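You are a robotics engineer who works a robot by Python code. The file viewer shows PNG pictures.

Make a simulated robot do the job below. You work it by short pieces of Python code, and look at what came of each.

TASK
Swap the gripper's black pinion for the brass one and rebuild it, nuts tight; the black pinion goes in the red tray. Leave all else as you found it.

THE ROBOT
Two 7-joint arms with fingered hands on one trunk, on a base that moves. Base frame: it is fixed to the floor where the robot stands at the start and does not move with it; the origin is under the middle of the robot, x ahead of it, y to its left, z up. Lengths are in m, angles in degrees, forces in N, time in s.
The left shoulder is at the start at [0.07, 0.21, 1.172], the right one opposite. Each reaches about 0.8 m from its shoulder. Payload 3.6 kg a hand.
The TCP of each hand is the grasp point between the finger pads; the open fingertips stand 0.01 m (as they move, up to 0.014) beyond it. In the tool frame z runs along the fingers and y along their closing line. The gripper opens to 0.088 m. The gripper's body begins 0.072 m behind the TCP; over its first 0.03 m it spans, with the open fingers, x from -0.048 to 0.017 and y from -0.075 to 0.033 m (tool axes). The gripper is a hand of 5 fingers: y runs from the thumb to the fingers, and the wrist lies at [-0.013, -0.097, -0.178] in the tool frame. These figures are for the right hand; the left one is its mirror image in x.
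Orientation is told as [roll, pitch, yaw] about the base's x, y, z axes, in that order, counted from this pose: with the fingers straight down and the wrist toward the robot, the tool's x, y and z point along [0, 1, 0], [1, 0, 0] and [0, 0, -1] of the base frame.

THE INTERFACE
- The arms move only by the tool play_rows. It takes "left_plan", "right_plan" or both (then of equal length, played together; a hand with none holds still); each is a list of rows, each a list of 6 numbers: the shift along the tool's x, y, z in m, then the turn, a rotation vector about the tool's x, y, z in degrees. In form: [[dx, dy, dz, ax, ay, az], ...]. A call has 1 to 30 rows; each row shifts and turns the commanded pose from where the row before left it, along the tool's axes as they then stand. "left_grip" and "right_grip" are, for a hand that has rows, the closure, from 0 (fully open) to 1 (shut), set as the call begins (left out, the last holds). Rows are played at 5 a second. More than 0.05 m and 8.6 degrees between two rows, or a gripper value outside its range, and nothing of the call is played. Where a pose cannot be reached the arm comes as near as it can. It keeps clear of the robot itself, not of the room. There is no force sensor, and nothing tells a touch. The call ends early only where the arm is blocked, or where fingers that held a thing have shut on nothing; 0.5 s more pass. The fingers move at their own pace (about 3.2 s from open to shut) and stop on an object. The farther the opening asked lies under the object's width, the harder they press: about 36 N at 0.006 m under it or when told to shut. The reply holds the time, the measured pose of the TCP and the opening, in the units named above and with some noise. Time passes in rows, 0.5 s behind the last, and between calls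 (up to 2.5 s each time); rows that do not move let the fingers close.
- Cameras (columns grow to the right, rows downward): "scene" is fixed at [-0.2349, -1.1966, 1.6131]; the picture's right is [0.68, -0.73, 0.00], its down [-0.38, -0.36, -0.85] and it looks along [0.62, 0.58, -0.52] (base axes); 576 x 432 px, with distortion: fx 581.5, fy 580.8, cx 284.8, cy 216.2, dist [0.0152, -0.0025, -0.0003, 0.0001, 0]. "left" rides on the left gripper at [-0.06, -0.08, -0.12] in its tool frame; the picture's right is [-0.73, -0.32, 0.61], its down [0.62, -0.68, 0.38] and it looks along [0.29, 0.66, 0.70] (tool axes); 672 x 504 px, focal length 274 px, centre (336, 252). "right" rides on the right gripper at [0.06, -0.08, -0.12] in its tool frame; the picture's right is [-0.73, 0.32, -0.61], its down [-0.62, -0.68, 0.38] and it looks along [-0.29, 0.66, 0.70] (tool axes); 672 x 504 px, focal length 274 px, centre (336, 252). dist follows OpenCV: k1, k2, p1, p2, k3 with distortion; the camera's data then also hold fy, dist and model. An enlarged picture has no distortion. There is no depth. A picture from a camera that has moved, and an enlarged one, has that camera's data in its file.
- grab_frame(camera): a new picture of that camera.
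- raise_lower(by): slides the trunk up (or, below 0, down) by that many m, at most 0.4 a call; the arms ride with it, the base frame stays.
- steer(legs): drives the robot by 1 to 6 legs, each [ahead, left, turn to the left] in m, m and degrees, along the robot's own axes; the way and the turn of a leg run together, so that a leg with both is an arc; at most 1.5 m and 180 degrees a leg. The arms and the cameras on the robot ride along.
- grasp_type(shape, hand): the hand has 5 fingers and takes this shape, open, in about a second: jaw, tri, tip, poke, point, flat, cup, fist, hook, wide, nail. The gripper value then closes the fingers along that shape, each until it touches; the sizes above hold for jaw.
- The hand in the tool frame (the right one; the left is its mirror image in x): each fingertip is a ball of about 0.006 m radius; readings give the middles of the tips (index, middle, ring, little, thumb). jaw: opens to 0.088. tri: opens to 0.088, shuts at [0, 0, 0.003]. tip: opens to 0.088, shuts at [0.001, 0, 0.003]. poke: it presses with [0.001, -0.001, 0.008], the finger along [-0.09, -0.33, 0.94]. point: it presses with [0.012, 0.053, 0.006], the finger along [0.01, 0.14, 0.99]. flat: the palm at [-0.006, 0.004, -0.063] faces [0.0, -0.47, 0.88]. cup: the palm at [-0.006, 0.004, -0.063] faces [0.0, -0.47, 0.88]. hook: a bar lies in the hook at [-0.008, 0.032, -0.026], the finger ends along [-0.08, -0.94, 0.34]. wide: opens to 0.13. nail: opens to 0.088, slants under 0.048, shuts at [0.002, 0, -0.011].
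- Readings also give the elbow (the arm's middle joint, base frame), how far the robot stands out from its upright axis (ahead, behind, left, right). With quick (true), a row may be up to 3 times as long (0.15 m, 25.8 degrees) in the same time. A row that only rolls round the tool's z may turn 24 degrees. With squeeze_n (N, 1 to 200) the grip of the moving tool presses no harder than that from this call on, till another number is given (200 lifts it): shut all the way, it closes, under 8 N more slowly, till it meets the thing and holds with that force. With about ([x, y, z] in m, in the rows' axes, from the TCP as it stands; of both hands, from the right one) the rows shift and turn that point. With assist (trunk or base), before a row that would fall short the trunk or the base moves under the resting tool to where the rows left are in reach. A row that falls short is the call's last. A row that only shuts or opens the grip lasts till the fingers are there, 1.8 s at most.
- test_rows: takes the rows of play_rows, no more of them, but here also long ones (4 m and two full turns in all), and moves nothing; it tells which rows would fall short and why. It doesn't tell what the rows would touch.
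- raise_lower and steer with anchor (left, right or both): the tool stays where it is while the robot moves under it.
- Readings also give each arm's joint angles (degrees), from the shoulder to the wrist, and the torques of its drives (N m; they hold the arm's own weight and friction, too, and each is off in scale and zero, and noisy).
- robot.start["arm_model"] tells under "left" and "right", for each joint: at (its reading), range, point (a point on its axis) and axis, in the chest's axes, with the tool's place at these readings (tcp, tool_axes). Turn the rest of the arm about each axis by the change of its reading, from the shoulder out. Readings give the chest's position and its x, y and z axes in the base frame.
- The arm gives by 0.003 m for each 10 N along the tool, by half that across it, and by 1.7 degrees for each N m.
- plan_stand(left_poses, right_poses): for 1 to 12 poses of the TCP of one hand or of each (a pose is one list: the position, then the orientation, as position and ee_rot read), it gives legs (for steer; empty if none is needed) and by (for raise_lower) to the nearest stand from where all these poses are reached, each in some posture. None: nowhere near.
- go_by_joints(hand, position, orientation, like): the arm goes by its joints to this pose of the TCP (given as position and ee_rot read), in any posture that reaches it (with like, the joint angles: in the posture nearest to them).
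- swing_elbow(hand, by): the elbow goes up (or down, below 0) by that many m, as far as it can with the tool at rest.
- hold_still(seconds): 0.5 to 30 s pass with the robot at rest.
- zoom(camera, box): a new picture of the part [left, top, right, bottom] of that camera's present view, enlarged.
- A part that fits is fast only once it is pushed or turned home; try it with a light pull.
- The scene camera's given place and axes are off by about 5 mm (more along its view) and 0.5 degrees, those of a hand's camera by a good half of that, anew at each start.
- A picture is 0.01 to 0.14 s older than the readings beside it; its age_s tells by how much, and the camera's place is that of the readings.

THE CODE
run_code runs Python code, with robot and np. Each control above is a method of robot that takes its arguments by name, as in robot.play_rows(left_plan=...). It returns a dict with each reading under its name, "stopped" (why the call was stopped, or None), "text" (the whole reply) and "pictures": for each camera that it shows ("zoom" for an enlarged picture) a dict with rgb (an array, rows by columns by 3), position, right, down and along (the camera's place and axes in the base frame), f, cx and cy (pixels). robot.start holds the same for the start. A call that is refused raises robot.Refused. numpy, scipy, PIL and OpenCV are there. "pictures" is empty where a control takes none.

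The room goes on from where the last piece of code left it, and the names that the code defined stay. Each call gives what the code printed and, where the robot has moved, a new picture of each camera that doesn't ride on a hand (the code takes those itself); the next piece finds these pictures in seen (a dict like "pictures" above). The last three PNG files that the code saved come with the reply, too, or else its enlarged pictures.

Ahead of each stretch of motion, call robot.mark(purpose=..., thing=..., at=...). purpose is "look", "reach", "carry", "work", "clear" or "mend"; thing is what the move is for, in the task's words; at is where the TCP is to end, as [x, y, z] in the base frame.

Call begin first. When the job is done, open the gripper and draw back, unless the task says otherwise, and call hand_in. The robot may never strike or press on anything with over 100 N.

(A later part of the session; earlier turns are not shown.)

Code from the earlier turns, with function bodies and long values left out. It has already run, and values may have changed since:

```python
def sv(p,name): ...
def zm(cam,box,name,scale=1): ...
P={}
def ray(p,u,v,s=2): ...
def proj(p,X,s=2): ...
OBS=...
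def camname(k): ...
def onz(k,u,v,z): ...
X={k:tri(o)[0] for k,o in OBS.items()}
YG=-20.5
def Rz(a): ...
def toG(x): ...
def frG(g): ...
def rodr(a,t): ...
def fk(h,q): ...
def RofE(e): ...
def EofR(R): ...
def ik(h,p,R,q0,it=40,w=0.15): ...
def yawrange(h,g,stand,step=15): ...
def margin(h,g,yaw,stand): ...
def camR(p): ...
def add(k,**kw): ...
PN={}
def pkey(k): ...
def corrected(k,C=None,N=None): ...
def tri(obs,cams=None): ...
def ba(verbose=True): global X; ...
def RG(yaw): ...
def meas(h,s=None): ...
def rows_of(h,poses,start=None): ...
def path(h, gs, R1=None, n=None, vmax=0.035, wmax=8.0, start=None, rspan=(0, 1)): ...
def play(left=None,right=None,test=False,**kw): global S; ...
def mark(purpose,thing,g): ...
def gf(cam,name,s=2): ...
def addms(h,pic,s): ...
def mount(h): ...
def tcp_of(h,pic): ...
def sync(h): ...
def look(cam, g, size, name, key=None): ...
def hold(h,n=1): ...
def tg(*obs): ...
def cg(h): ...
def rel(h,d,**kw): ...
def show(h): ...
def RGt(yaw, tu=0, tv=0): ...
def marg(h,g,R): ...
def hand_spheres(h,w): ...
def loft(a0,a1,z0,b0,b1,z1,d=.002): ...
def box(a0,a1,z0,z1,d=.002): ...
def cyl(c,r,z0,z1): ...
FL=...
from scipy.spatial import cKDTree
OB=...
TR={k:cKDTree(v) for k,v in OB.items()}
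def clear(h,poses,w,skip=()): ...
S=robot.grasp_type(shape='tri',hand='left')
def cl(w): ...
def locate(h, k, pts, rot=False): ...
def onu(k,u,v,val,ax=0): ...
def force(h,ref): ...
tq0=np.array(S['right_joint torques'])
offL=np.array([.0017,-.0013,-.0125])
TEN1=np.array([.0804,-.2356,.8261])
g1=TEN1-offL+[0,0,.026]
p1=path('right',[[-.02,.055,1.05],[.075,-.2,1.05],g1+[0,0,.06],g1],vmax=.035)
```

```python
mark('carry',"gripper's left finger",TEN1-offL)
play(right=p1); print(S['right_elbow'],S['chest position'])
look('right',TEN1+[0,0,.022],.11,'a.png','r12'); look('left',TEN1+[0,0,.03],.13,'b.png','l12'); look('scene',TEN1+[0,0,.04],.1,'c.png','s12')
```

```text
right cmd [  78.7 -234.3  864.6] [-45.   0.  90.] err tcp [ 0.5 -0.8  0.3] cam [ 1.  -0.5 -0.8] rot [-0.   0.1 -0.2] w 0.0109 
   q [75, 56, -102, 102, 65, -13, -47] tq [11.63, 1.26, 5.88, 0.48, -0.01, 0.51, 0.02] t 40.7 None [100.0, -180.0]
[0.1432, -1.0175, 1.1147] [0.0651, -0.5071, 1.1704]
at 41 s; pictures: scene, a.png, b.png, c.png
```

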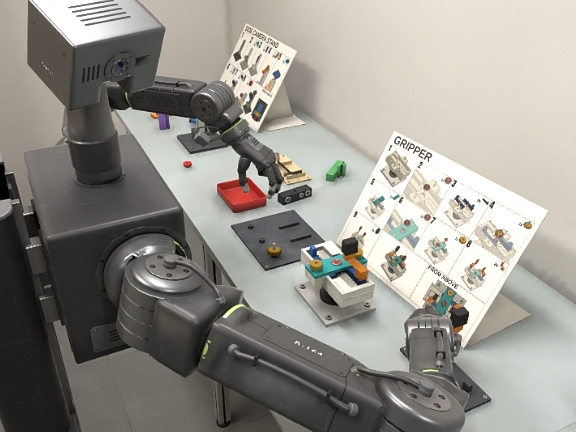

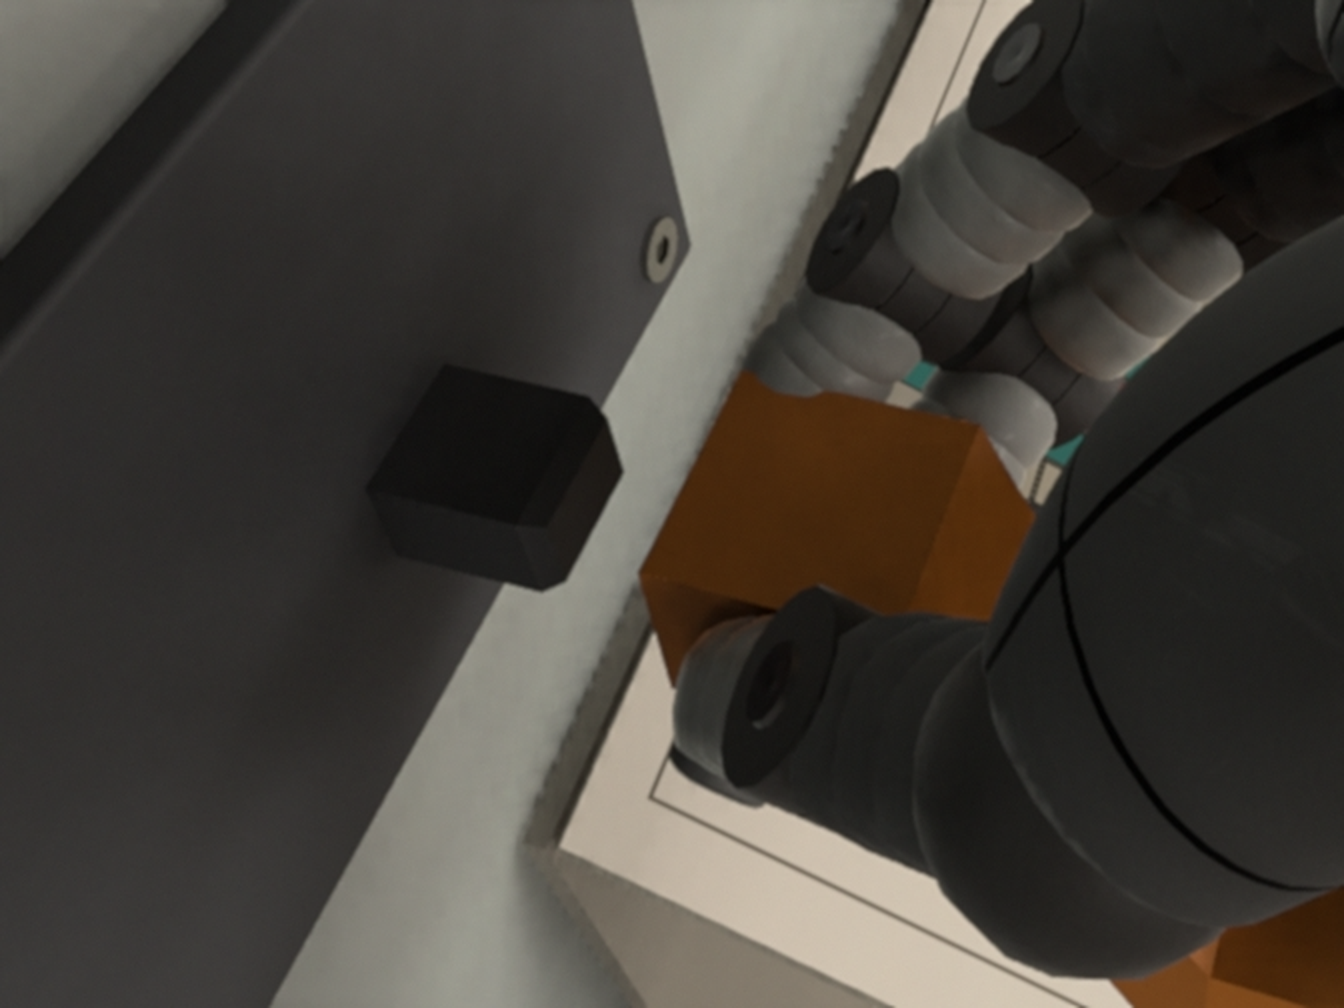

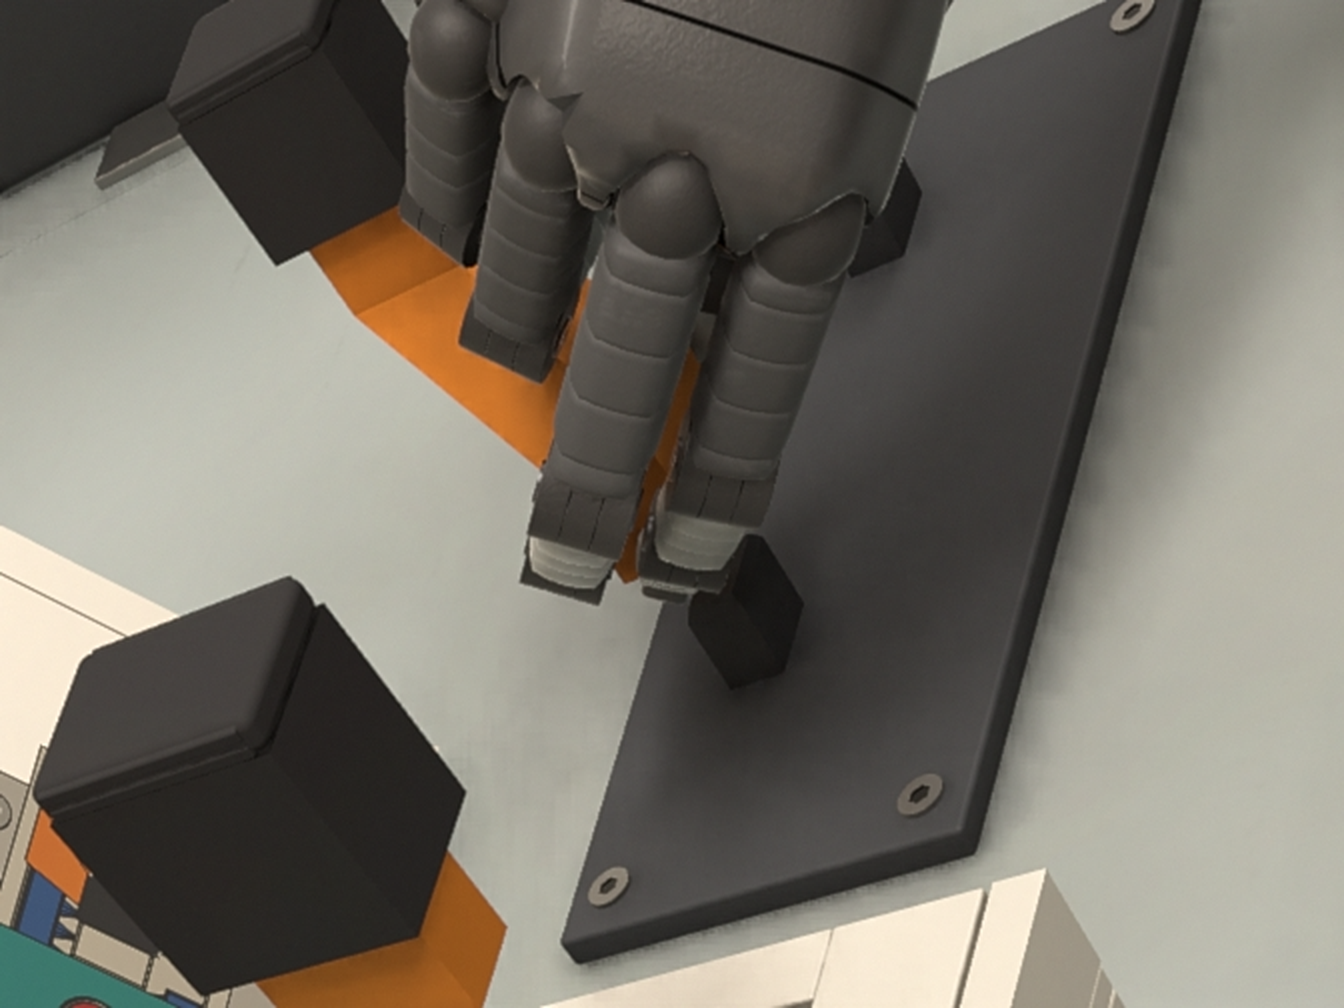

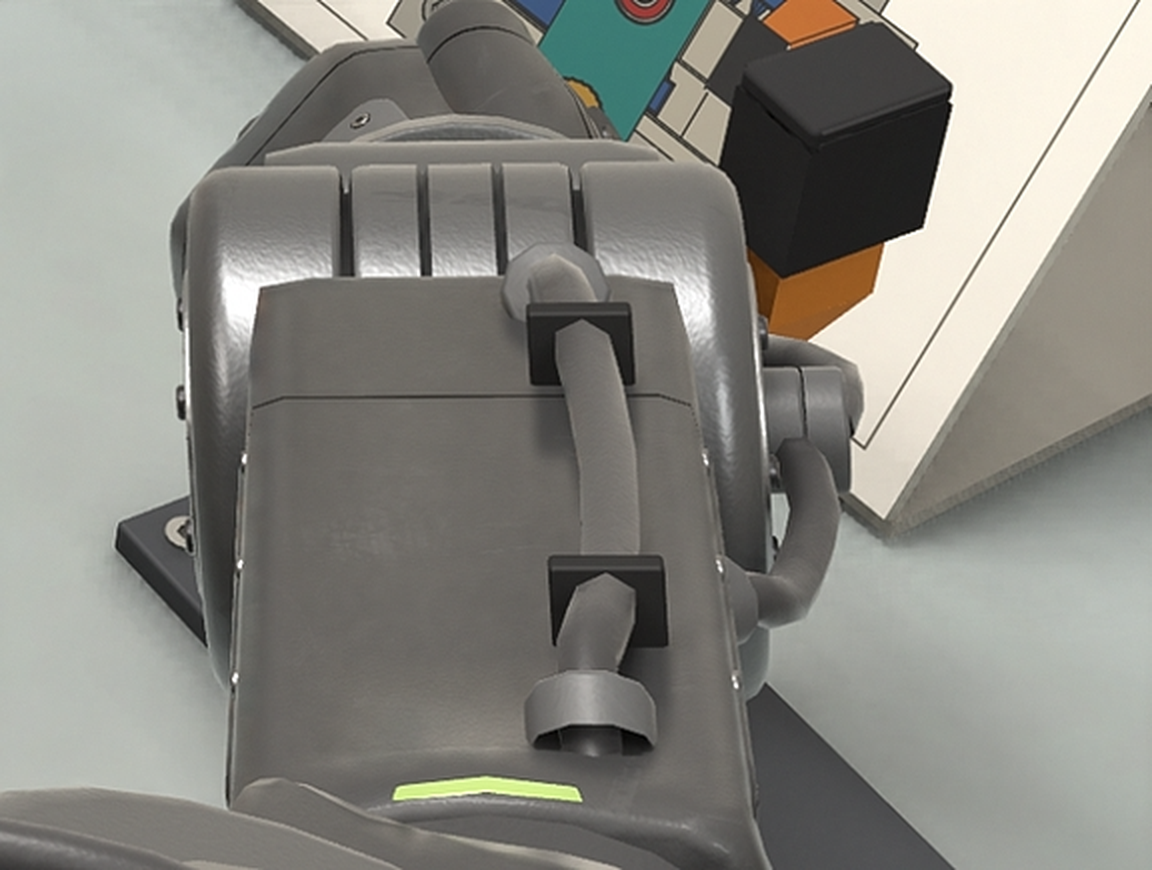

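```python
def fit_t(obs,verbose=True):
    # obs: (picture,u,v,offset in assembly axes) -> origin of a rigid, unrotated thing
    A=np.zeros((3,3));b=np.zeros(3);L=[]
    for k,u,v,off in obs:
        o,d=ray(corrected(k),u,v); o=toG(o)-np.array(off); d=d@Rz(YG); M=np.eye(3)-np.outer(d,d);A+=M;b+=M@o;L.append((M,o))
    x=np.linalg.solve(A,b)
    if verbose: print(np.round(x*1000,1),np.round([np.linalg.norm(M@(x-o))*1000 for M,o in L],2))
    return x
add('r12',t1_c=(367,489),t1_b=(444,364),fp_fl=(661,249))
add('l12',t1_c=(803,604),t1_b=(784,672),fp_fl=(608,886),fp_nl=(919.5,794))
locate('right','r12',[(X[n],u,v) for n in OBS for k,u,v in OBS[n] if k=='r12'])
locate('left','l12',[(X[n],u,v) for n in OBS for k,u,v in OBS[n] if k=='l12'])
for uv in [(367,489),(444,364)]: print('tenon',onu('r12',*uv,.0756)*1000)
for uv in [(979,427),(639,573),(745,373)]: print('foot',onu('r12',*uv,.0724)*1000)
PN[pkey('l11')]=PN[pkey('l12')]
a=fit_t([('l11',444,560,[.013,.008,0]),('s11',702,398,[-.013,-.008,0]),('s11',838,364,[.013,-.008,0])])
b=fit_t([('l12',276,265,[.013,.008,0]),('s12',781,279,[-.013,-.008,0]),('s12',923,227,[.013,-.008,0])])
print('foot centre now',(np.array([-.0238,.0529,.9381])+b-a)*1000)
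print('foot far corner by left cam',toG(onz('l12',625,582,.852))*1000)
```

```text
seen err [0.4 0.2 0.7] res [0.09 0.19 0.18]
seen err [-0.3  0.2  1.5] res [0.15 0.17 0.21 0.16]
tenon [  75.6    -242.4226  826.1751]
tenon [  75.6    -228.8269  825.93  ]
foot [  72.4    -225.8265  873.5177]
foot [  72.4    -245.6225  852.8486]
foot [  72.4    -225.4379  853.2979]
[  0.3  40.  996.8] [0.53 0.36 0.31]
[ 105.1 -248.9  912. ] [0.43 0.5  0.3 ]
foot centre now [  81.0437 -236.0214  853.3192]
foot far corner by left cam [  89.0813 -227.2605  852.    ]
at 41 s; pictures: none, as the robot has not moved
```

```python
tq0=np.array(S['right_joint torques'])
c=cg('right')
play(right=path('right',[c+[-.0005,0,-.006],c+[-.0005,0,-.016]],n=6)); F=force('right',tq0)
if F[2]>-3.5:
    play(right=rel('right',[0,0,-.0102],n=4)); F=force('right',tq0)
look('right',TEN1+[0,0,.012],.11,'a.png','r13')
```

```text
right cmd [  78.2 -234.3  848.6] [-45.   0.  90.] err tcp [1.1 0.2 1.6] cam [ 0.1  0.2 -0.2] rot [-0.   0.1 -0.3] w 0.0108 
   q [72, 56, -101, 101, 62, -12, -46] tq [10.27, 1.91, 4.7, 1.26, 0.18, 0.35, 0.06] t 42.5 None [90.0, -180.0]
hand pushes with [-3.3 -0.3 -0. ] N
right cmd [  78.2 -234.3  838.4] [-45.   0.  90.] err tcp [-0.   0.3  1.9] cam [1.4 0.3 1.9] rot [-0.  -0.  -0.2] w 0.0108 
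   q [71, 55, -101, 100, 62, -11, -46] tq [7.88, 1.42, 3.09, 1.56, 0.32, -0.2, 0.14] t 43.5 None [90.0, -10.0]
hand pushes with [-4.6  0.2 -3.5] N
at 43 s; pictures: scene, a.png
```

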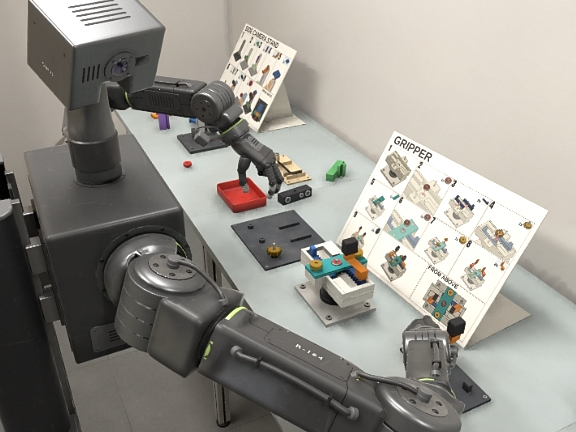

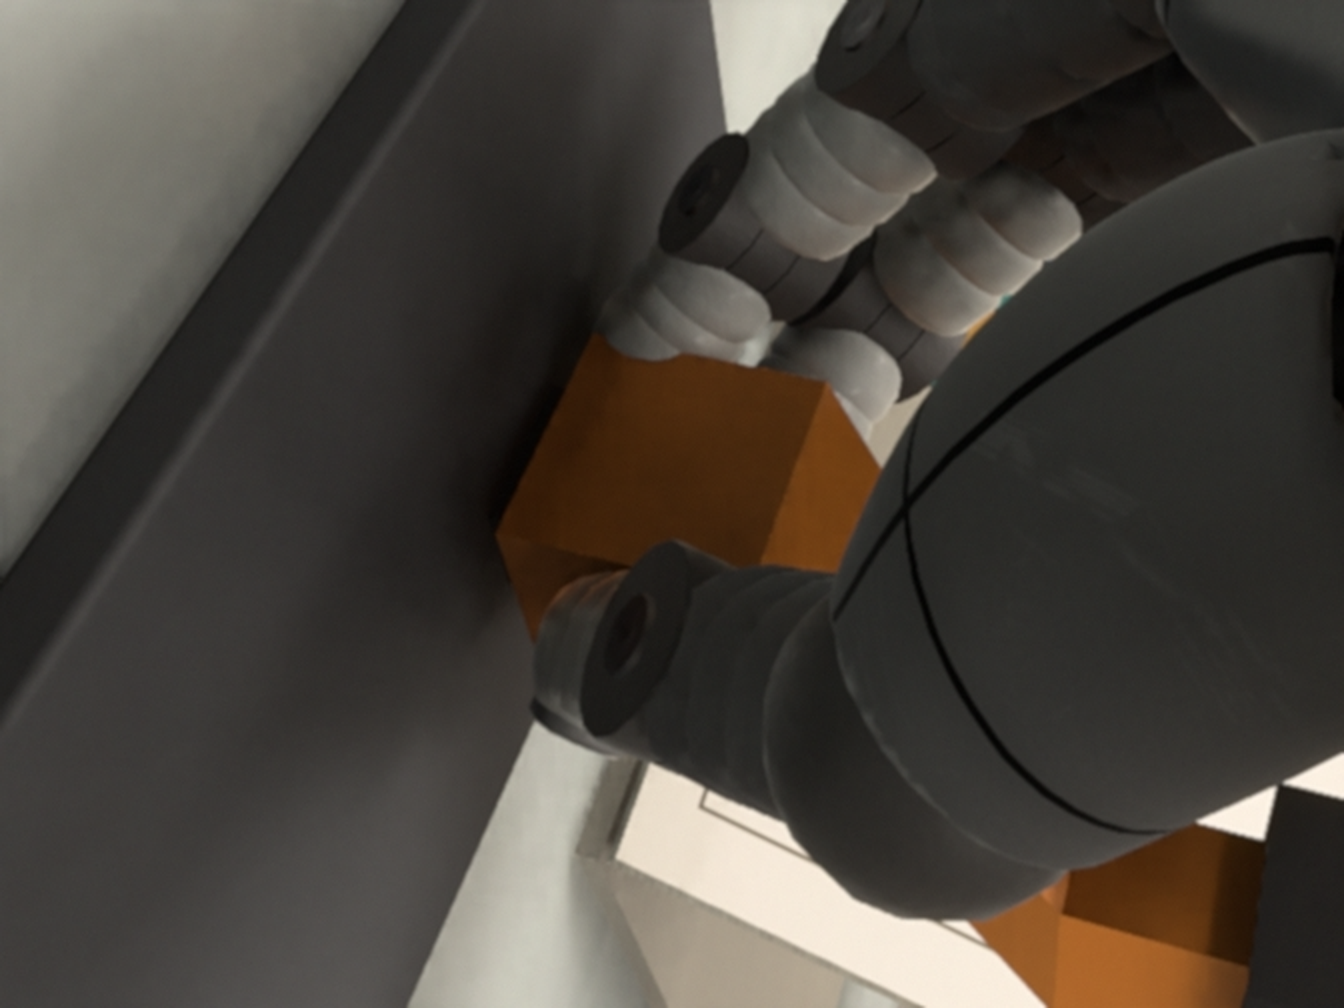

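```python
REST_CMD=cg('right').copy()
look('scene',[.01,-.03,.93],.1,'c.png','s14'); look('left',[.01,-.02,.93],.16,'b.png','l14')
OB['fR']=FL*[-1,-1,1]+[0,-.0042,0]; TR['fR']=cKDTree(OB['fR'])
TR['fL']=cKDTree(FL+[.0802+.0238,-.2356-.0537,-.0833])
def detail(h,g,R,w,keys):
    sp,nm=hand_spheres(h,w); c=toG(sp[:,:3]@R.T+frG(g))
    for k in keys:
        d=TR[k].query(c)[0]-sp[:,3]; print('  ',k,{n:int(1000*min(d[i] for i in range(len(nm)) if nm[i]==n)) for n in sorted(set(nm)) if min(d[i] for i in range(len(nm)) if nm[i]==n)<.015})
    return c
for tv in (-30,-38,-45):
    R=RGt(0,0,tv); z=toG(frG([0,0,0])+R[:,2]); th=np.array([.0252,-.058,.9155+.007*np.sin(np.radians(-tv))])
    print(tv,th); c=detail('right',th-.003*z,R,.010,['fR','house','nutF','cover'])
    sp,nm=hand_spheres('right',.01); i=[j for j,n in enumerate(nm) if n[:5]=='thumb']; print(np.round((TR['fR'].query(c[i])[0]-sp[i,3])*1000))
```

```text
-30 [ 0.0252 -0.058   0.919 ]
   fR {'index0': -2, 'index1': 3, 'middle0': -2, 'middle1': 5, 'thumb0': -5, 'thumb1': -4, 'thumb2': 9}
   house {'index0': 6, 'middle0': 0, 'middle1': 9, 'thumb0': 3}
   nutF {}
   cover {}
[-5. -3. -2. -4. -5. -5. -3.  1.  5.  9.  9. 15. 16. 19. 21.]
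-38 [ 0.0252 -0.058   0.9198]
   fR {'index0': -2, 'index1': 3, 'middle0': -2, 'middle1': 5, 'thumb0': -5, 'thumb1': -3, 'thumb2': 12}
   house {'index0': 8, 'middle0': 0, 'middle1': 8, 'thumb0': 3}
   nutF {}
   cover {}
[-5. -3. -2. -3. -3. -3. -0.  4.  8. 13. 13. 18. 23. 26. 30.]
-45 [ 0.0252 -0.058   0.9204]
   fR {'index0': -2, 'index1': 4, 'middle0': -2, 'middle1': 5, 'thumb0': -5, 'thumb1': -2}
   house {'index0': 9, 'middle0': 0, 'middle1': 7, 'ring1': 13, 'ring2': 13, 'thumb0': 4}
   nutF {}
   cover {}
[-5. -3. -2. -3. -2. -2.  2.  6. 11. 16. 16. 21. 27. 32. 36.]
at 43 s; pictures: c.png, b.png
```

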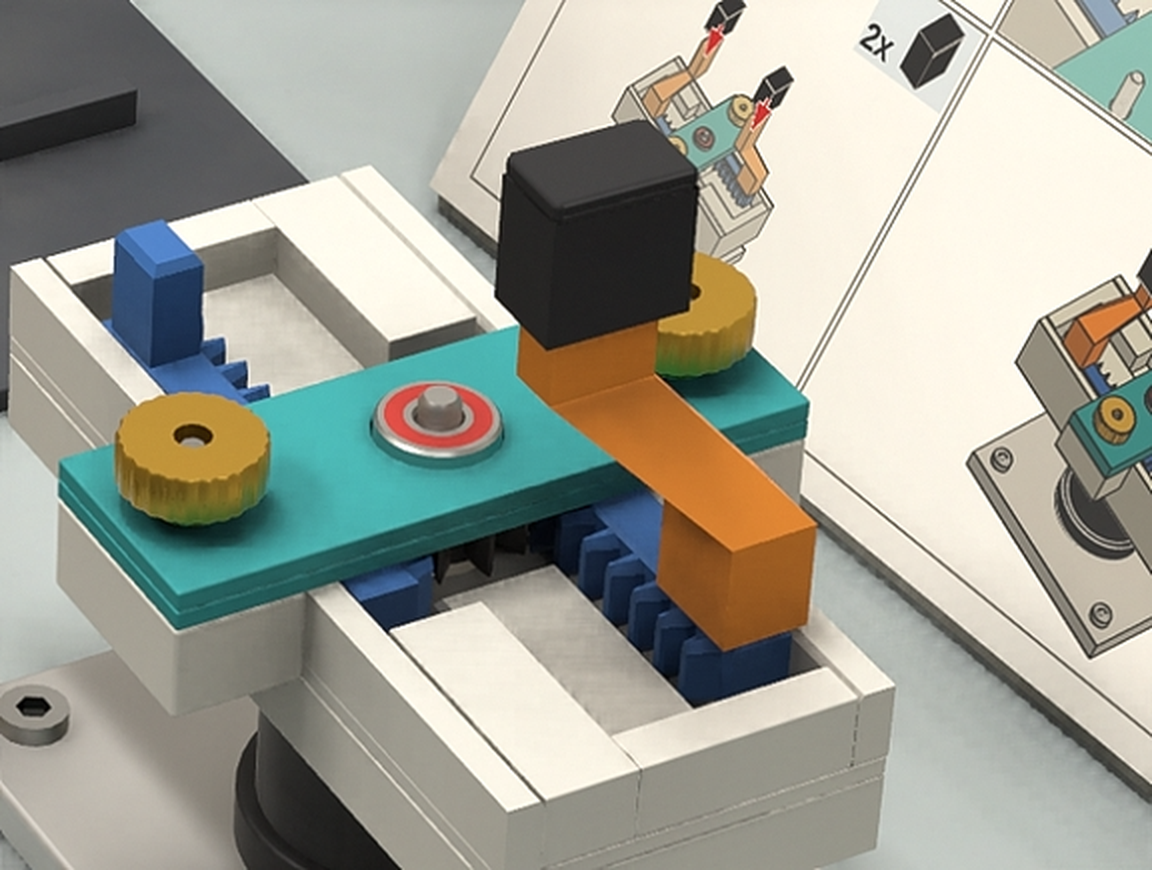

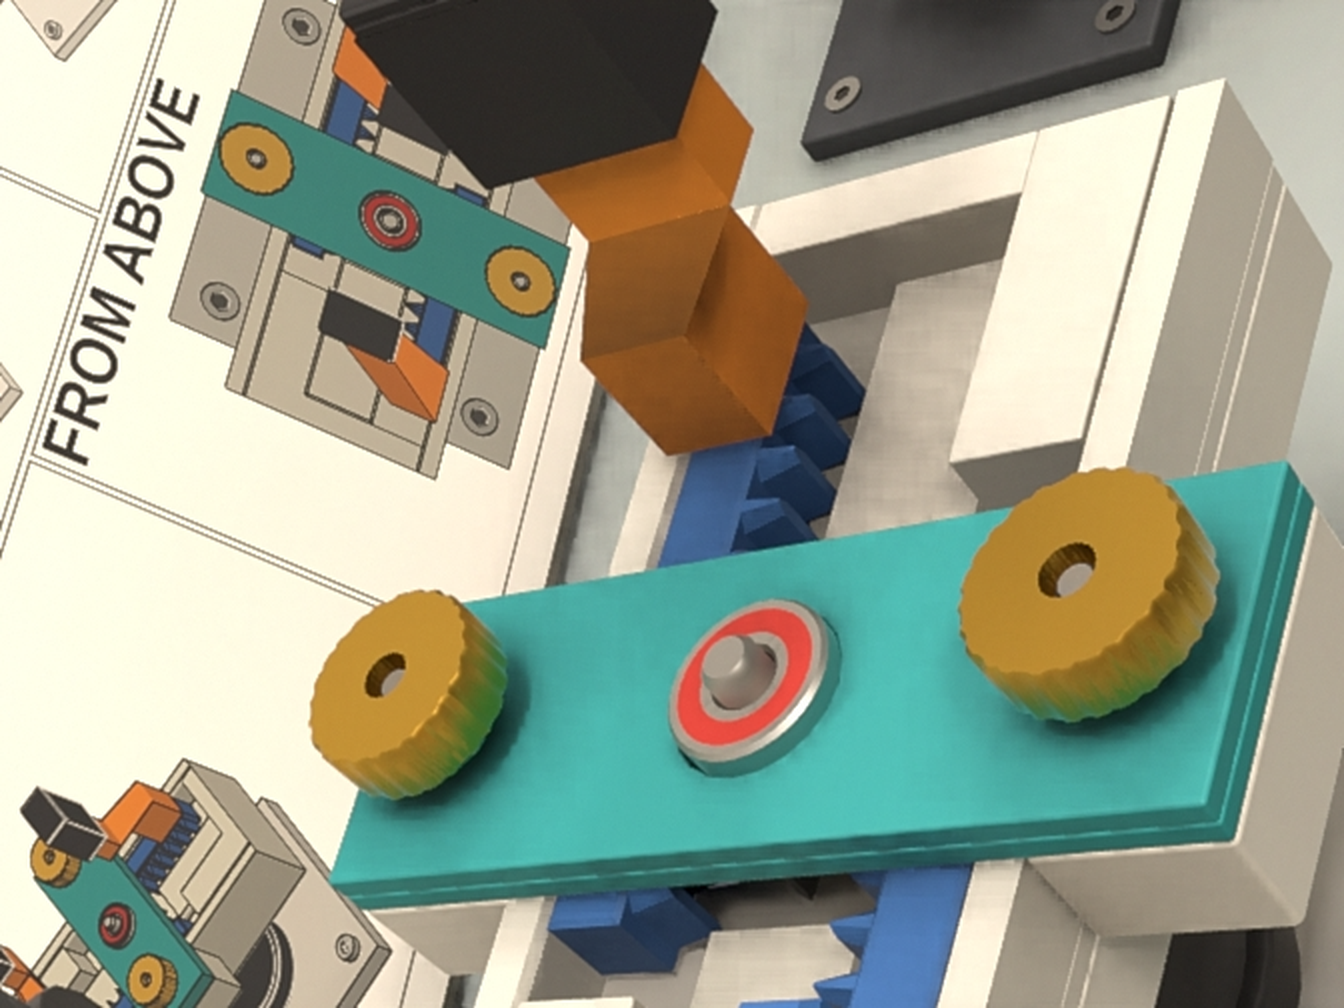

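```python
add('l14',nutN=(1067,571),nutF=(385.5,675),shaft=(727,659),h_nr=(1224,79),fp_fl=(842,94),cov_nr=(1288,463),cov_nl=(1206,806))
add('s14',nutN=(193,435.5))
locate('left','l14',[(X[n],u,v) for n in OBS for k,u,v in OBS[n] if k=='l14' and n in X])
fR=fit_t([('s14',727,650,[-.008,-.0101,0]),('l14',808,301,[-.008,-.0101,0]),('l14',772,434,[-.008,.0101,0]),('s14',657,585,[-.008,.0101,0]),('s14',806,622,[.008,-.0101,0]),('l14',668,455,[.008,.0101,0])])
RR=RGt(0,0,-45)
cR=np.array([fR[0]+.001,fR[1]-.0012-.002,.9208+.002]); print(cR)
p0=rel('right',[0,0,.002],n=4)
c=cg('right')
p1=path('right',[c+[-.035,0,.04],c+[-.07,.03,.11],cR+[-.005,-.06,.05],cR+[0,-.016,.016]],RR,vmax=.02,rspan=(.15,.9),start=p0[-1])
clear('right',p0+p1,.03); play(right=p0+p1,test=True)
```

```text
seen err [-0.4  0.2  1.7] res [0.34 0.85 0.46 0.07 0.24 0.13]
[ 24.6 -56.2 909.5] [0.4  0.21 0.32 0.42 0.36 0.21]
[ 0.0256 -0.0594  0.9228]
-1:table/index0 -0:table/index0 0:table/index0 0:table/index0 3:fL/thumb0 2:fL/thumb0 11:fL/thumb0 22:fL/thumb0 35:fL/thumb0 44:fL/little1 52:fL/middle0 57:fL/middle0 63:fL/middle0 71:fL/middle0 78:fL/little1 82:fL/little1 81:house/index0 75:house/index0 70:house/index0 61:fR/index0 51:fR/index0 41:fR/index0 31:fR/thumb0 18:fR/thumb0 8:fR/thumb0 4:fR/thumb0
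26 every row is in reach
right fingertips at the last pose, as now bent (base frame): [[0.556, -0.693, 0.941], [0.552, -0.703, 0.93], [0.519, -0.744, 0.962], [0.515, -0.753, 0.958], [0.529, -0.689, 0.936]]
at 43 s; pictures: scene
```

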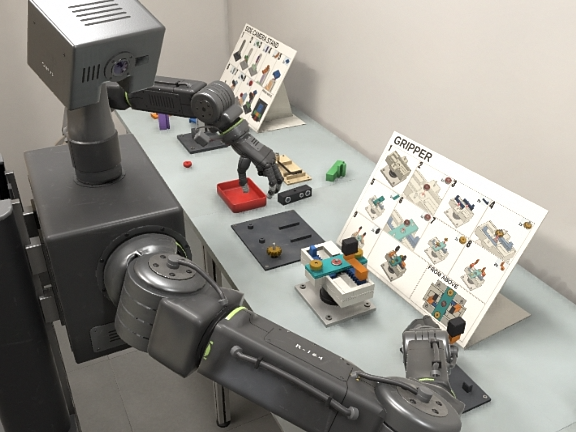

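```python
p1=path('right',[c+[-.04,-.002,.04],c+[-.07,.03,.11],cR+[-.005,-.07,.035],cR+[0,-.020,.009]],RR,vmax=.02,rspan=(.15,.9),start=p0[-1])
clear('right',p0+p1+path('right',[cR],n=4,start=p1[-1]),.031)
mark('reach',"gripper's right finger",cR)
play(right=p0+p1,right_grip=cl(.031)); print(S['right_elbow'],S['right_fingertips'])
look('right',fR+[0,0,.01],.11,'a.png','r15'); look('left',fR+[0,-.02,.02],.16,'b.png','l15'); look('scene',TEN1+[0,0,.04],.1,'c.png','s15')
```

```text
-1:table/index0 -1:table/index0 -0:table/index0 0:table/index0 3:fL/thumb0 3:fL/thumb0 11:fL/thumb0 22:fL/thumb0 34:fL/thumb0 43:fL/little1 50:fL/little1 56:fL/middle0 61:fL/middle0 68:fL/middle0 75:fL/little1 78:fL/little1 79:fL/little1 73:house/index0 66:house/index0 57:house/index0 49:fR/index0 39:fR/index0 29:house/middle0 18:fR/index0 11:fR/thumb0 8:fR/thumb0 6:fR/thumb0 4:fR/thumb0 4:fR/thumb0 3:fR/thumb0
right cmd [ 25.6 -79.4 931.8] [45.  0.  0.] err tcp [-0.9 -0.5  0. ] cam [-0.2 -0.2 -1.9] rot [-0.2  0.3  0.1] w 0.0312 
   q [48, 42, -62, 115, 39, -48, 85] tq [10.83, 1.81, 5.01, 1.87, -0.19, 0.49, -0.03] t 50.0 None [160.0, -30.0]
[0.1715, -0.9674, 1.0158] [[0.0083, 0.0222, 0.004], [-0.0072, 0.0218, 0.0023], [-0.0208, -0.0065, -0.0473], [-0.031, -0.0071, -0.0521], [0.0007, -0.0231, 0.0029]]
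at 50 s; pictures: scene, a.png, b.png, c.png
```

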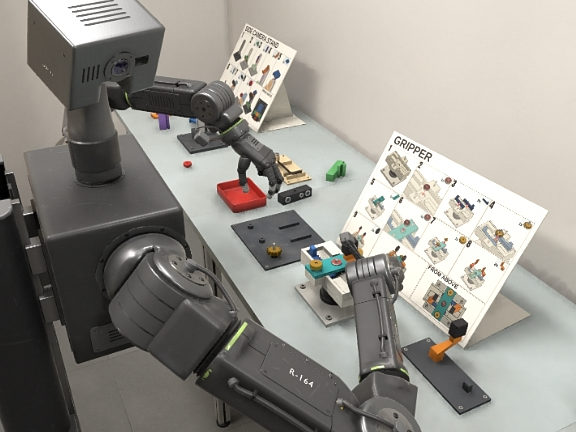

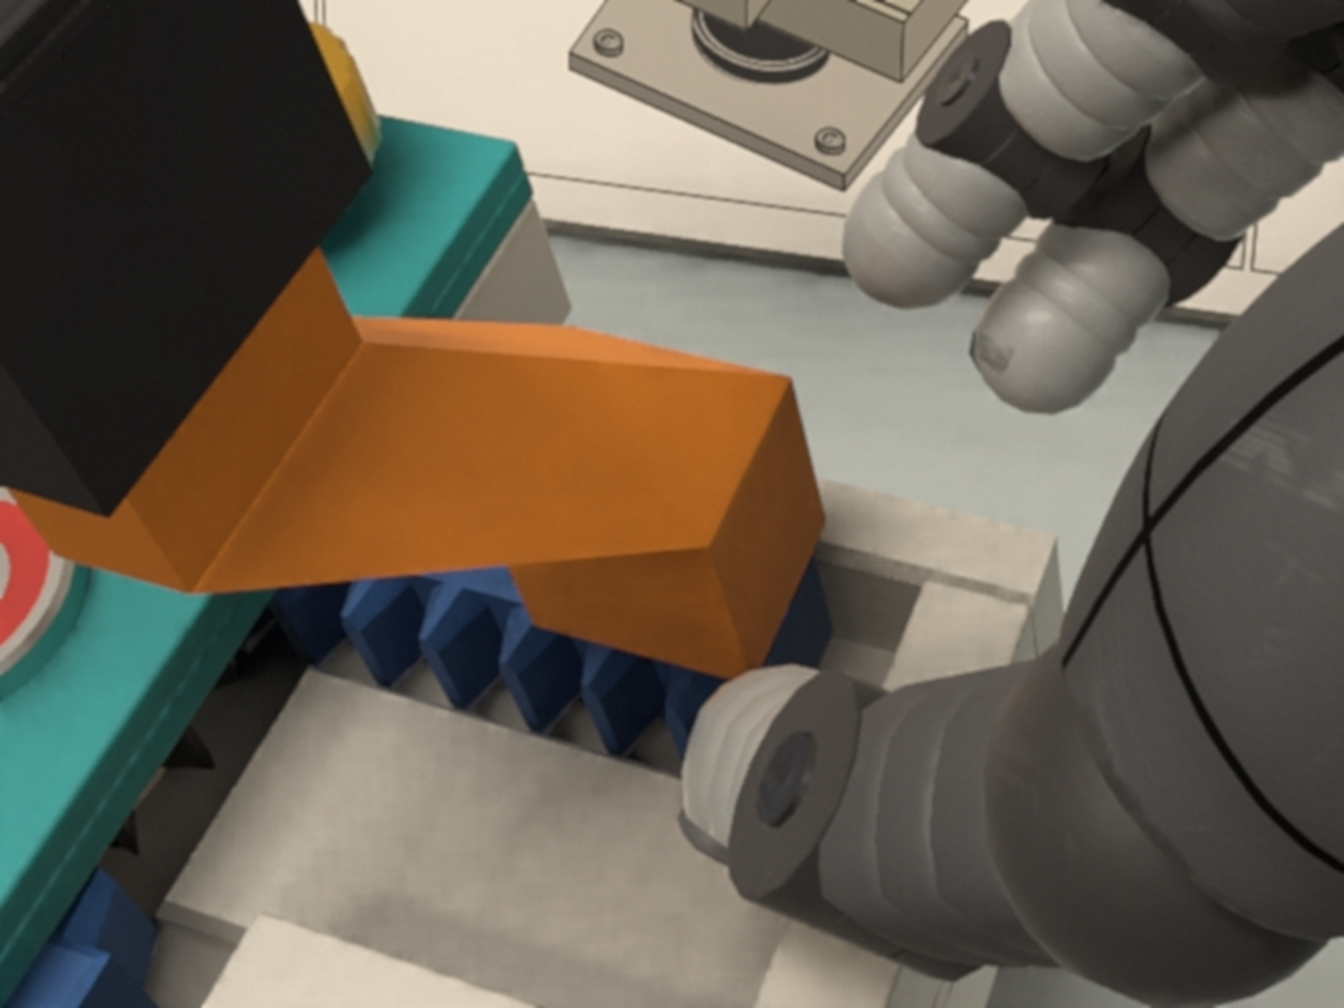

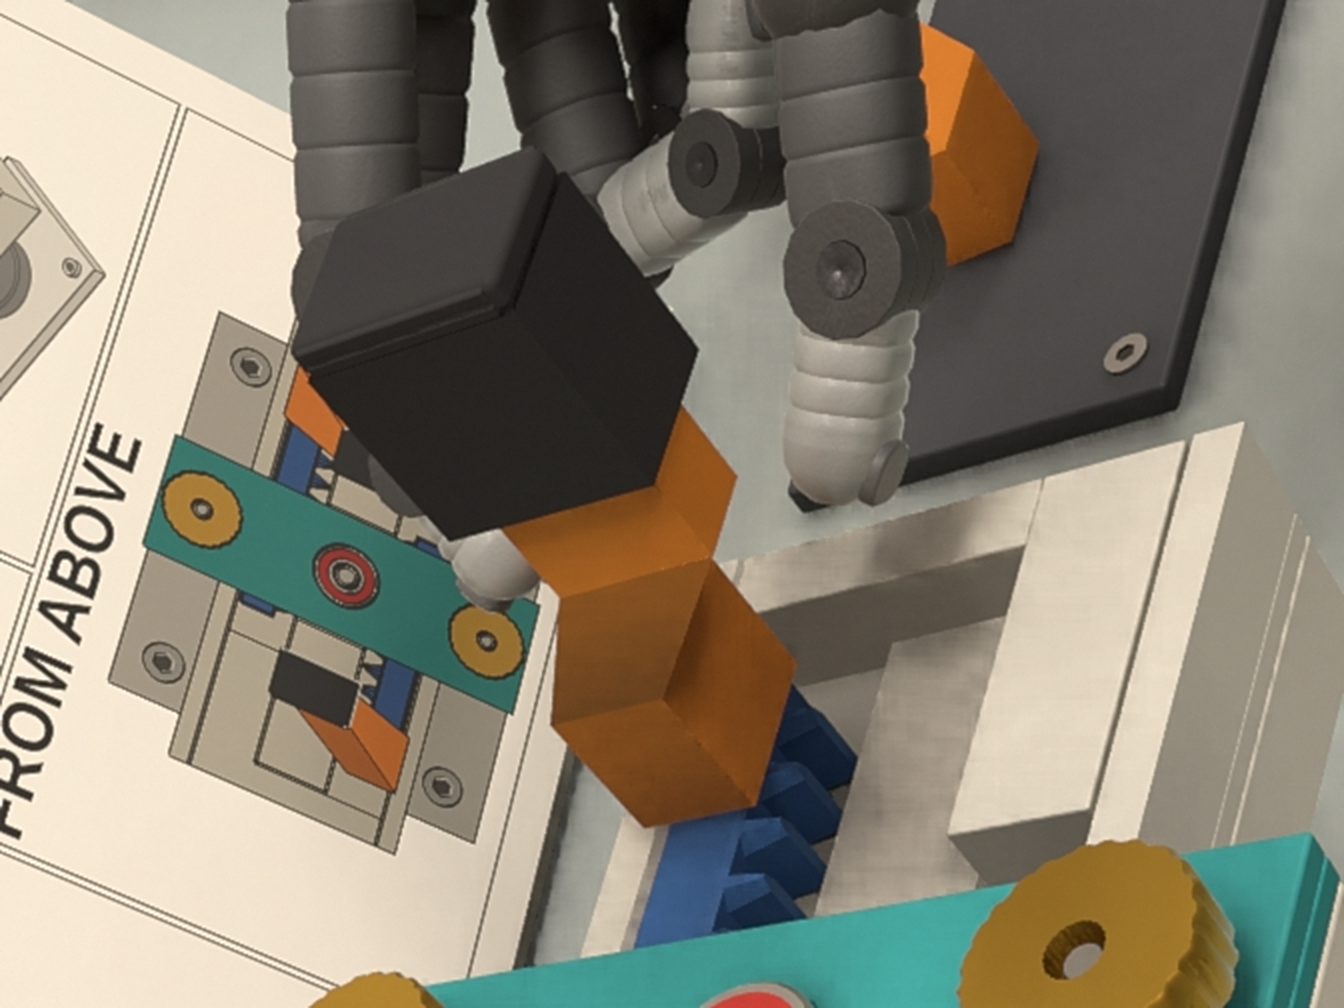

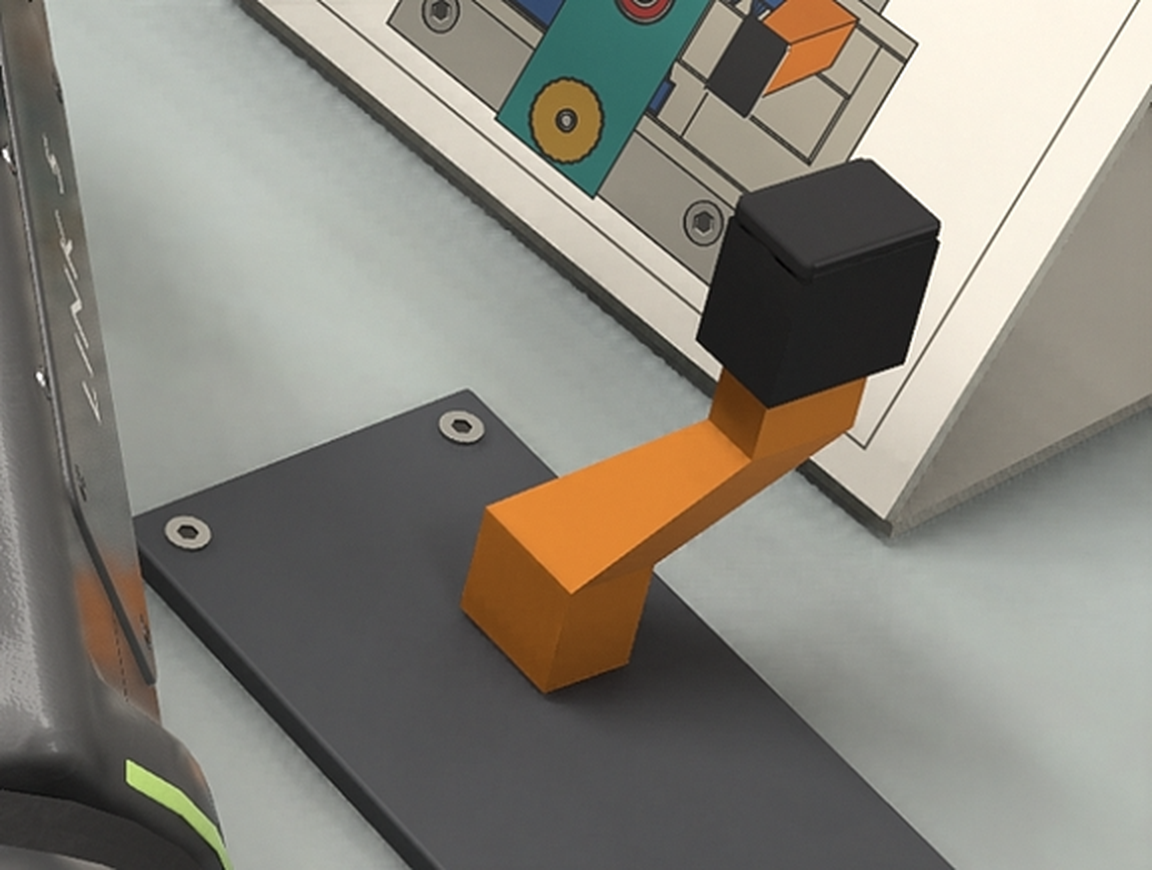

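```python
e=locate('right','r15',[(frG(fR+[-.008,-.0101,.0204]),710,547),(frG(fR+[.008,-.0101,.0204]),790,378),(frG(fR+[.008,-.0101,0]),826,522),(frG(fR+[-.008,.0101,0]),533,625),(X['h_fr'],1055,537)])
mark('reach',"gripper's right finger",cR)
cR2=cR-np.clip(e,-.0015,.0015)
play(right=path('right',[cR2+[0,-.008,.003],cR2],n=5),right_grip=cl(.026)); tq0=np.array(S['right_joint torques'])
play(right=hold('right'),right_grip=1.0); force('right',tq0); print(S['right_fingertips'])
look('right',fR+[0,0,.01],.11,'a.png','r16'); look('left',fR+[0,-.02,.02],.16,'b.png','l16')
```

```text
seen err [ 0.  -1.5 -1.7] res [0.27 0.06 0.08 0.26 0.37]
right cmd [ 25.6 -57.9 924.3] [45.  0.  0.] err tcp [-1.6 -0.8  0. ] cam [-1.  -0.6 -0. ] rot [-0.2  0.3  0.2] w 0.0254 
   q [47, 38, -62, 113, 36, -49, 86] tq [11.03, 1.21, 4.89, 2.04, -0.19, 0.44, 0.01] t 51.4 None [160.0, -40.0]
right cmd [ 25.6 -57.9 924.3] [45.  0.  0.] err tcp [-1.9 -0.4 -0.1] cam [-1.2 -0.3 -0.2] rot [-0.2  0.2  0.1] w 0.0079 
   q [47, 38, -62, 113, 36, -49, 86] tq [10.65, 2.4, 4.4, 1.87, -0.08, 0.21, -0.09] t 53.1 None [160.0, -40.0]
hand pushes with [-1.5 -1.7 -0.4] N
[[0.0072, 0.0121, 0.0031], [-0.0074, 0.0106, 0.0033], [-0.0215, -0.0061, -0.0507], [-0.0302, -0.007, -0.0561], [0.0003, -0.0109, 0.0019]]
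at 53 s; pictures: scene, a.png, b.png
```

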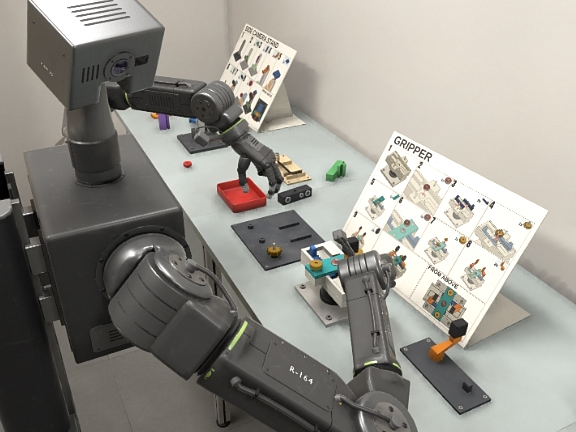

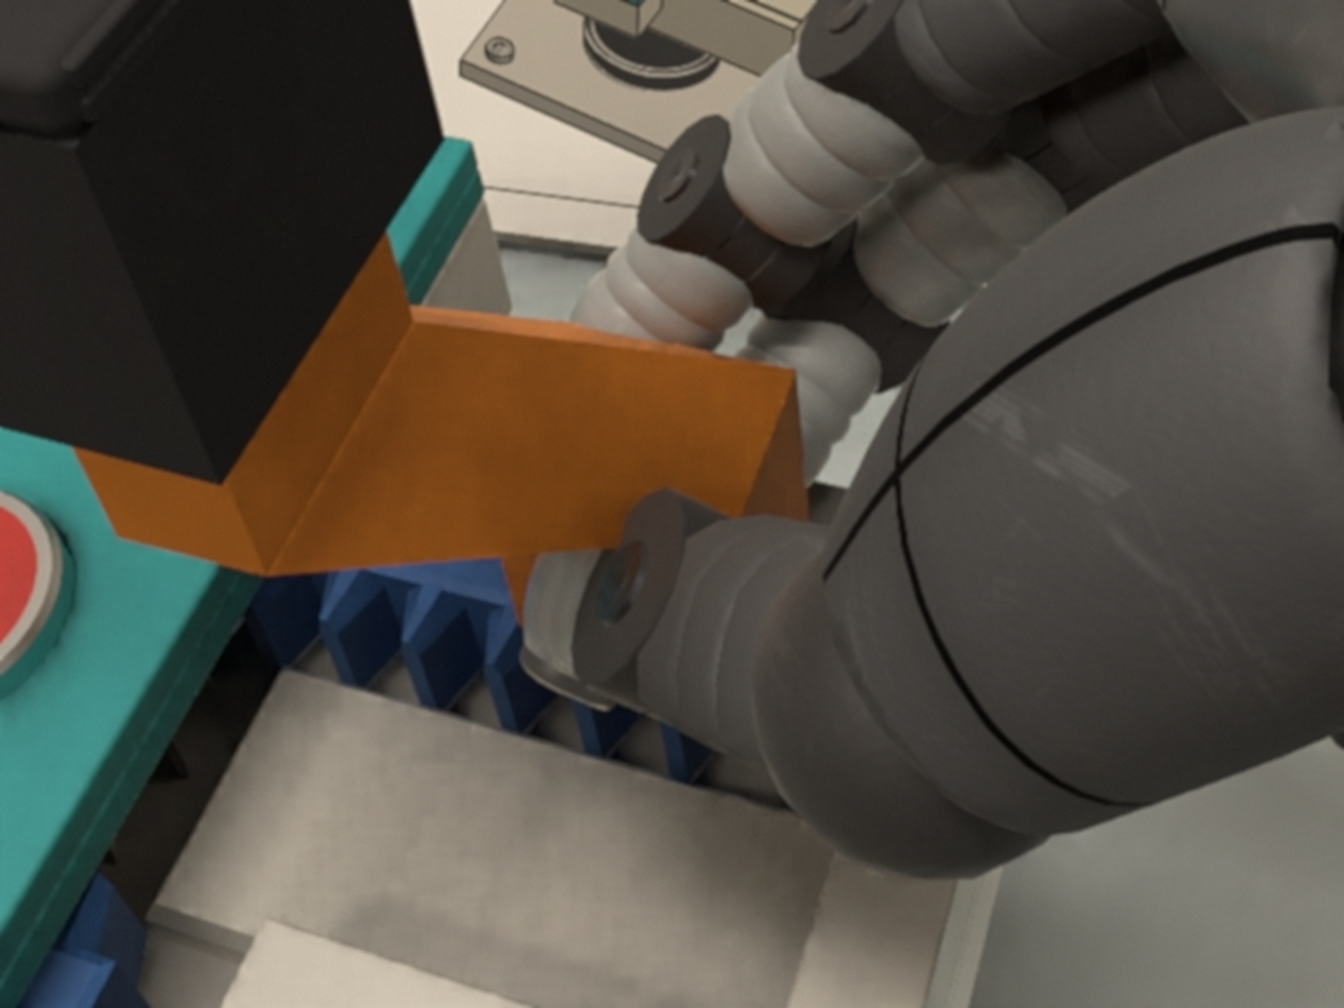

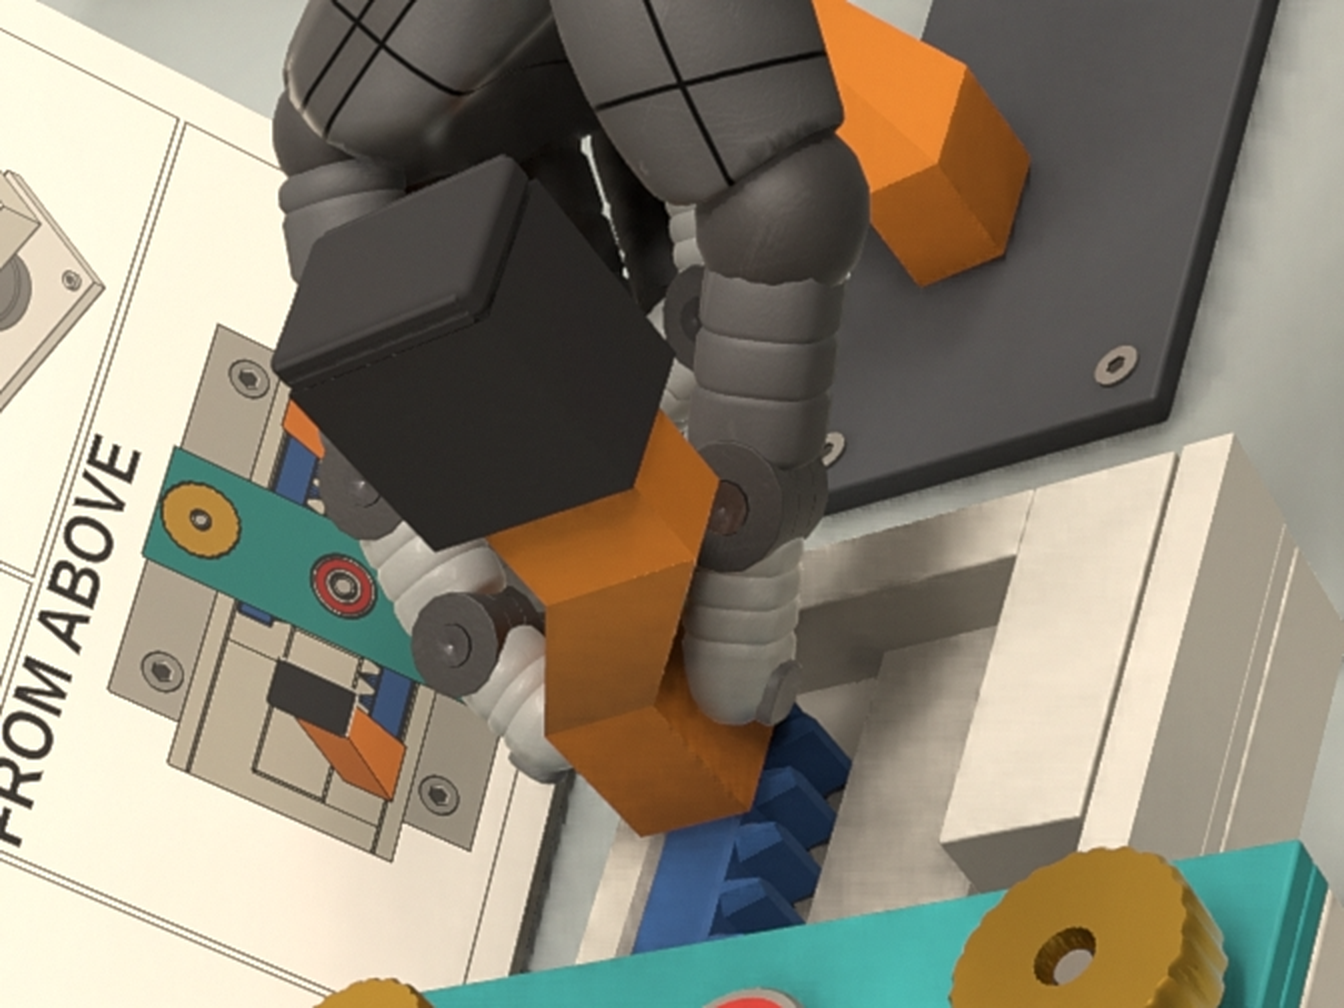

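```python
mark('work',"gripper's right finger",cg('right')+[0,0,.03])
play(right=rel('right',[0,0,.012],n=6)); force('right',tq0); print(S['right_fingertips'])
look('right',fR+[0,0,.022],.11,'a.png'); look('left',fR+[0,-.02,.02],.16,'b.png')
```

```text
right cmd [ 25.6 -57.9 936.3] [45.  0.  0.] err tcp [-0.7 -0.1 -0.7] cam [-1.9  1.2 -1.8] rot [-0.2  0.3  0.1] w 0.0077 
   q [48, 37, -62, 114, 37, -51, 87] tq [12.13, 1.15, 5.07, 2.15, -0.1, 0.49, -0.06] t 54.8 None [150.0, -40.0]
hand pushes with [-1.  -0.9  1. ] N
[[0.0072, 0.0121, 0.0031], [-0.0074, 0.0106, 0.0033], [-0.0212, -0.005, -0.0555], [-0.0314, -0.0049, -0.0593], [0.0003, -0.0109, 0.0019]]
at 55 s; pictures: scene, a.png, b.png
```

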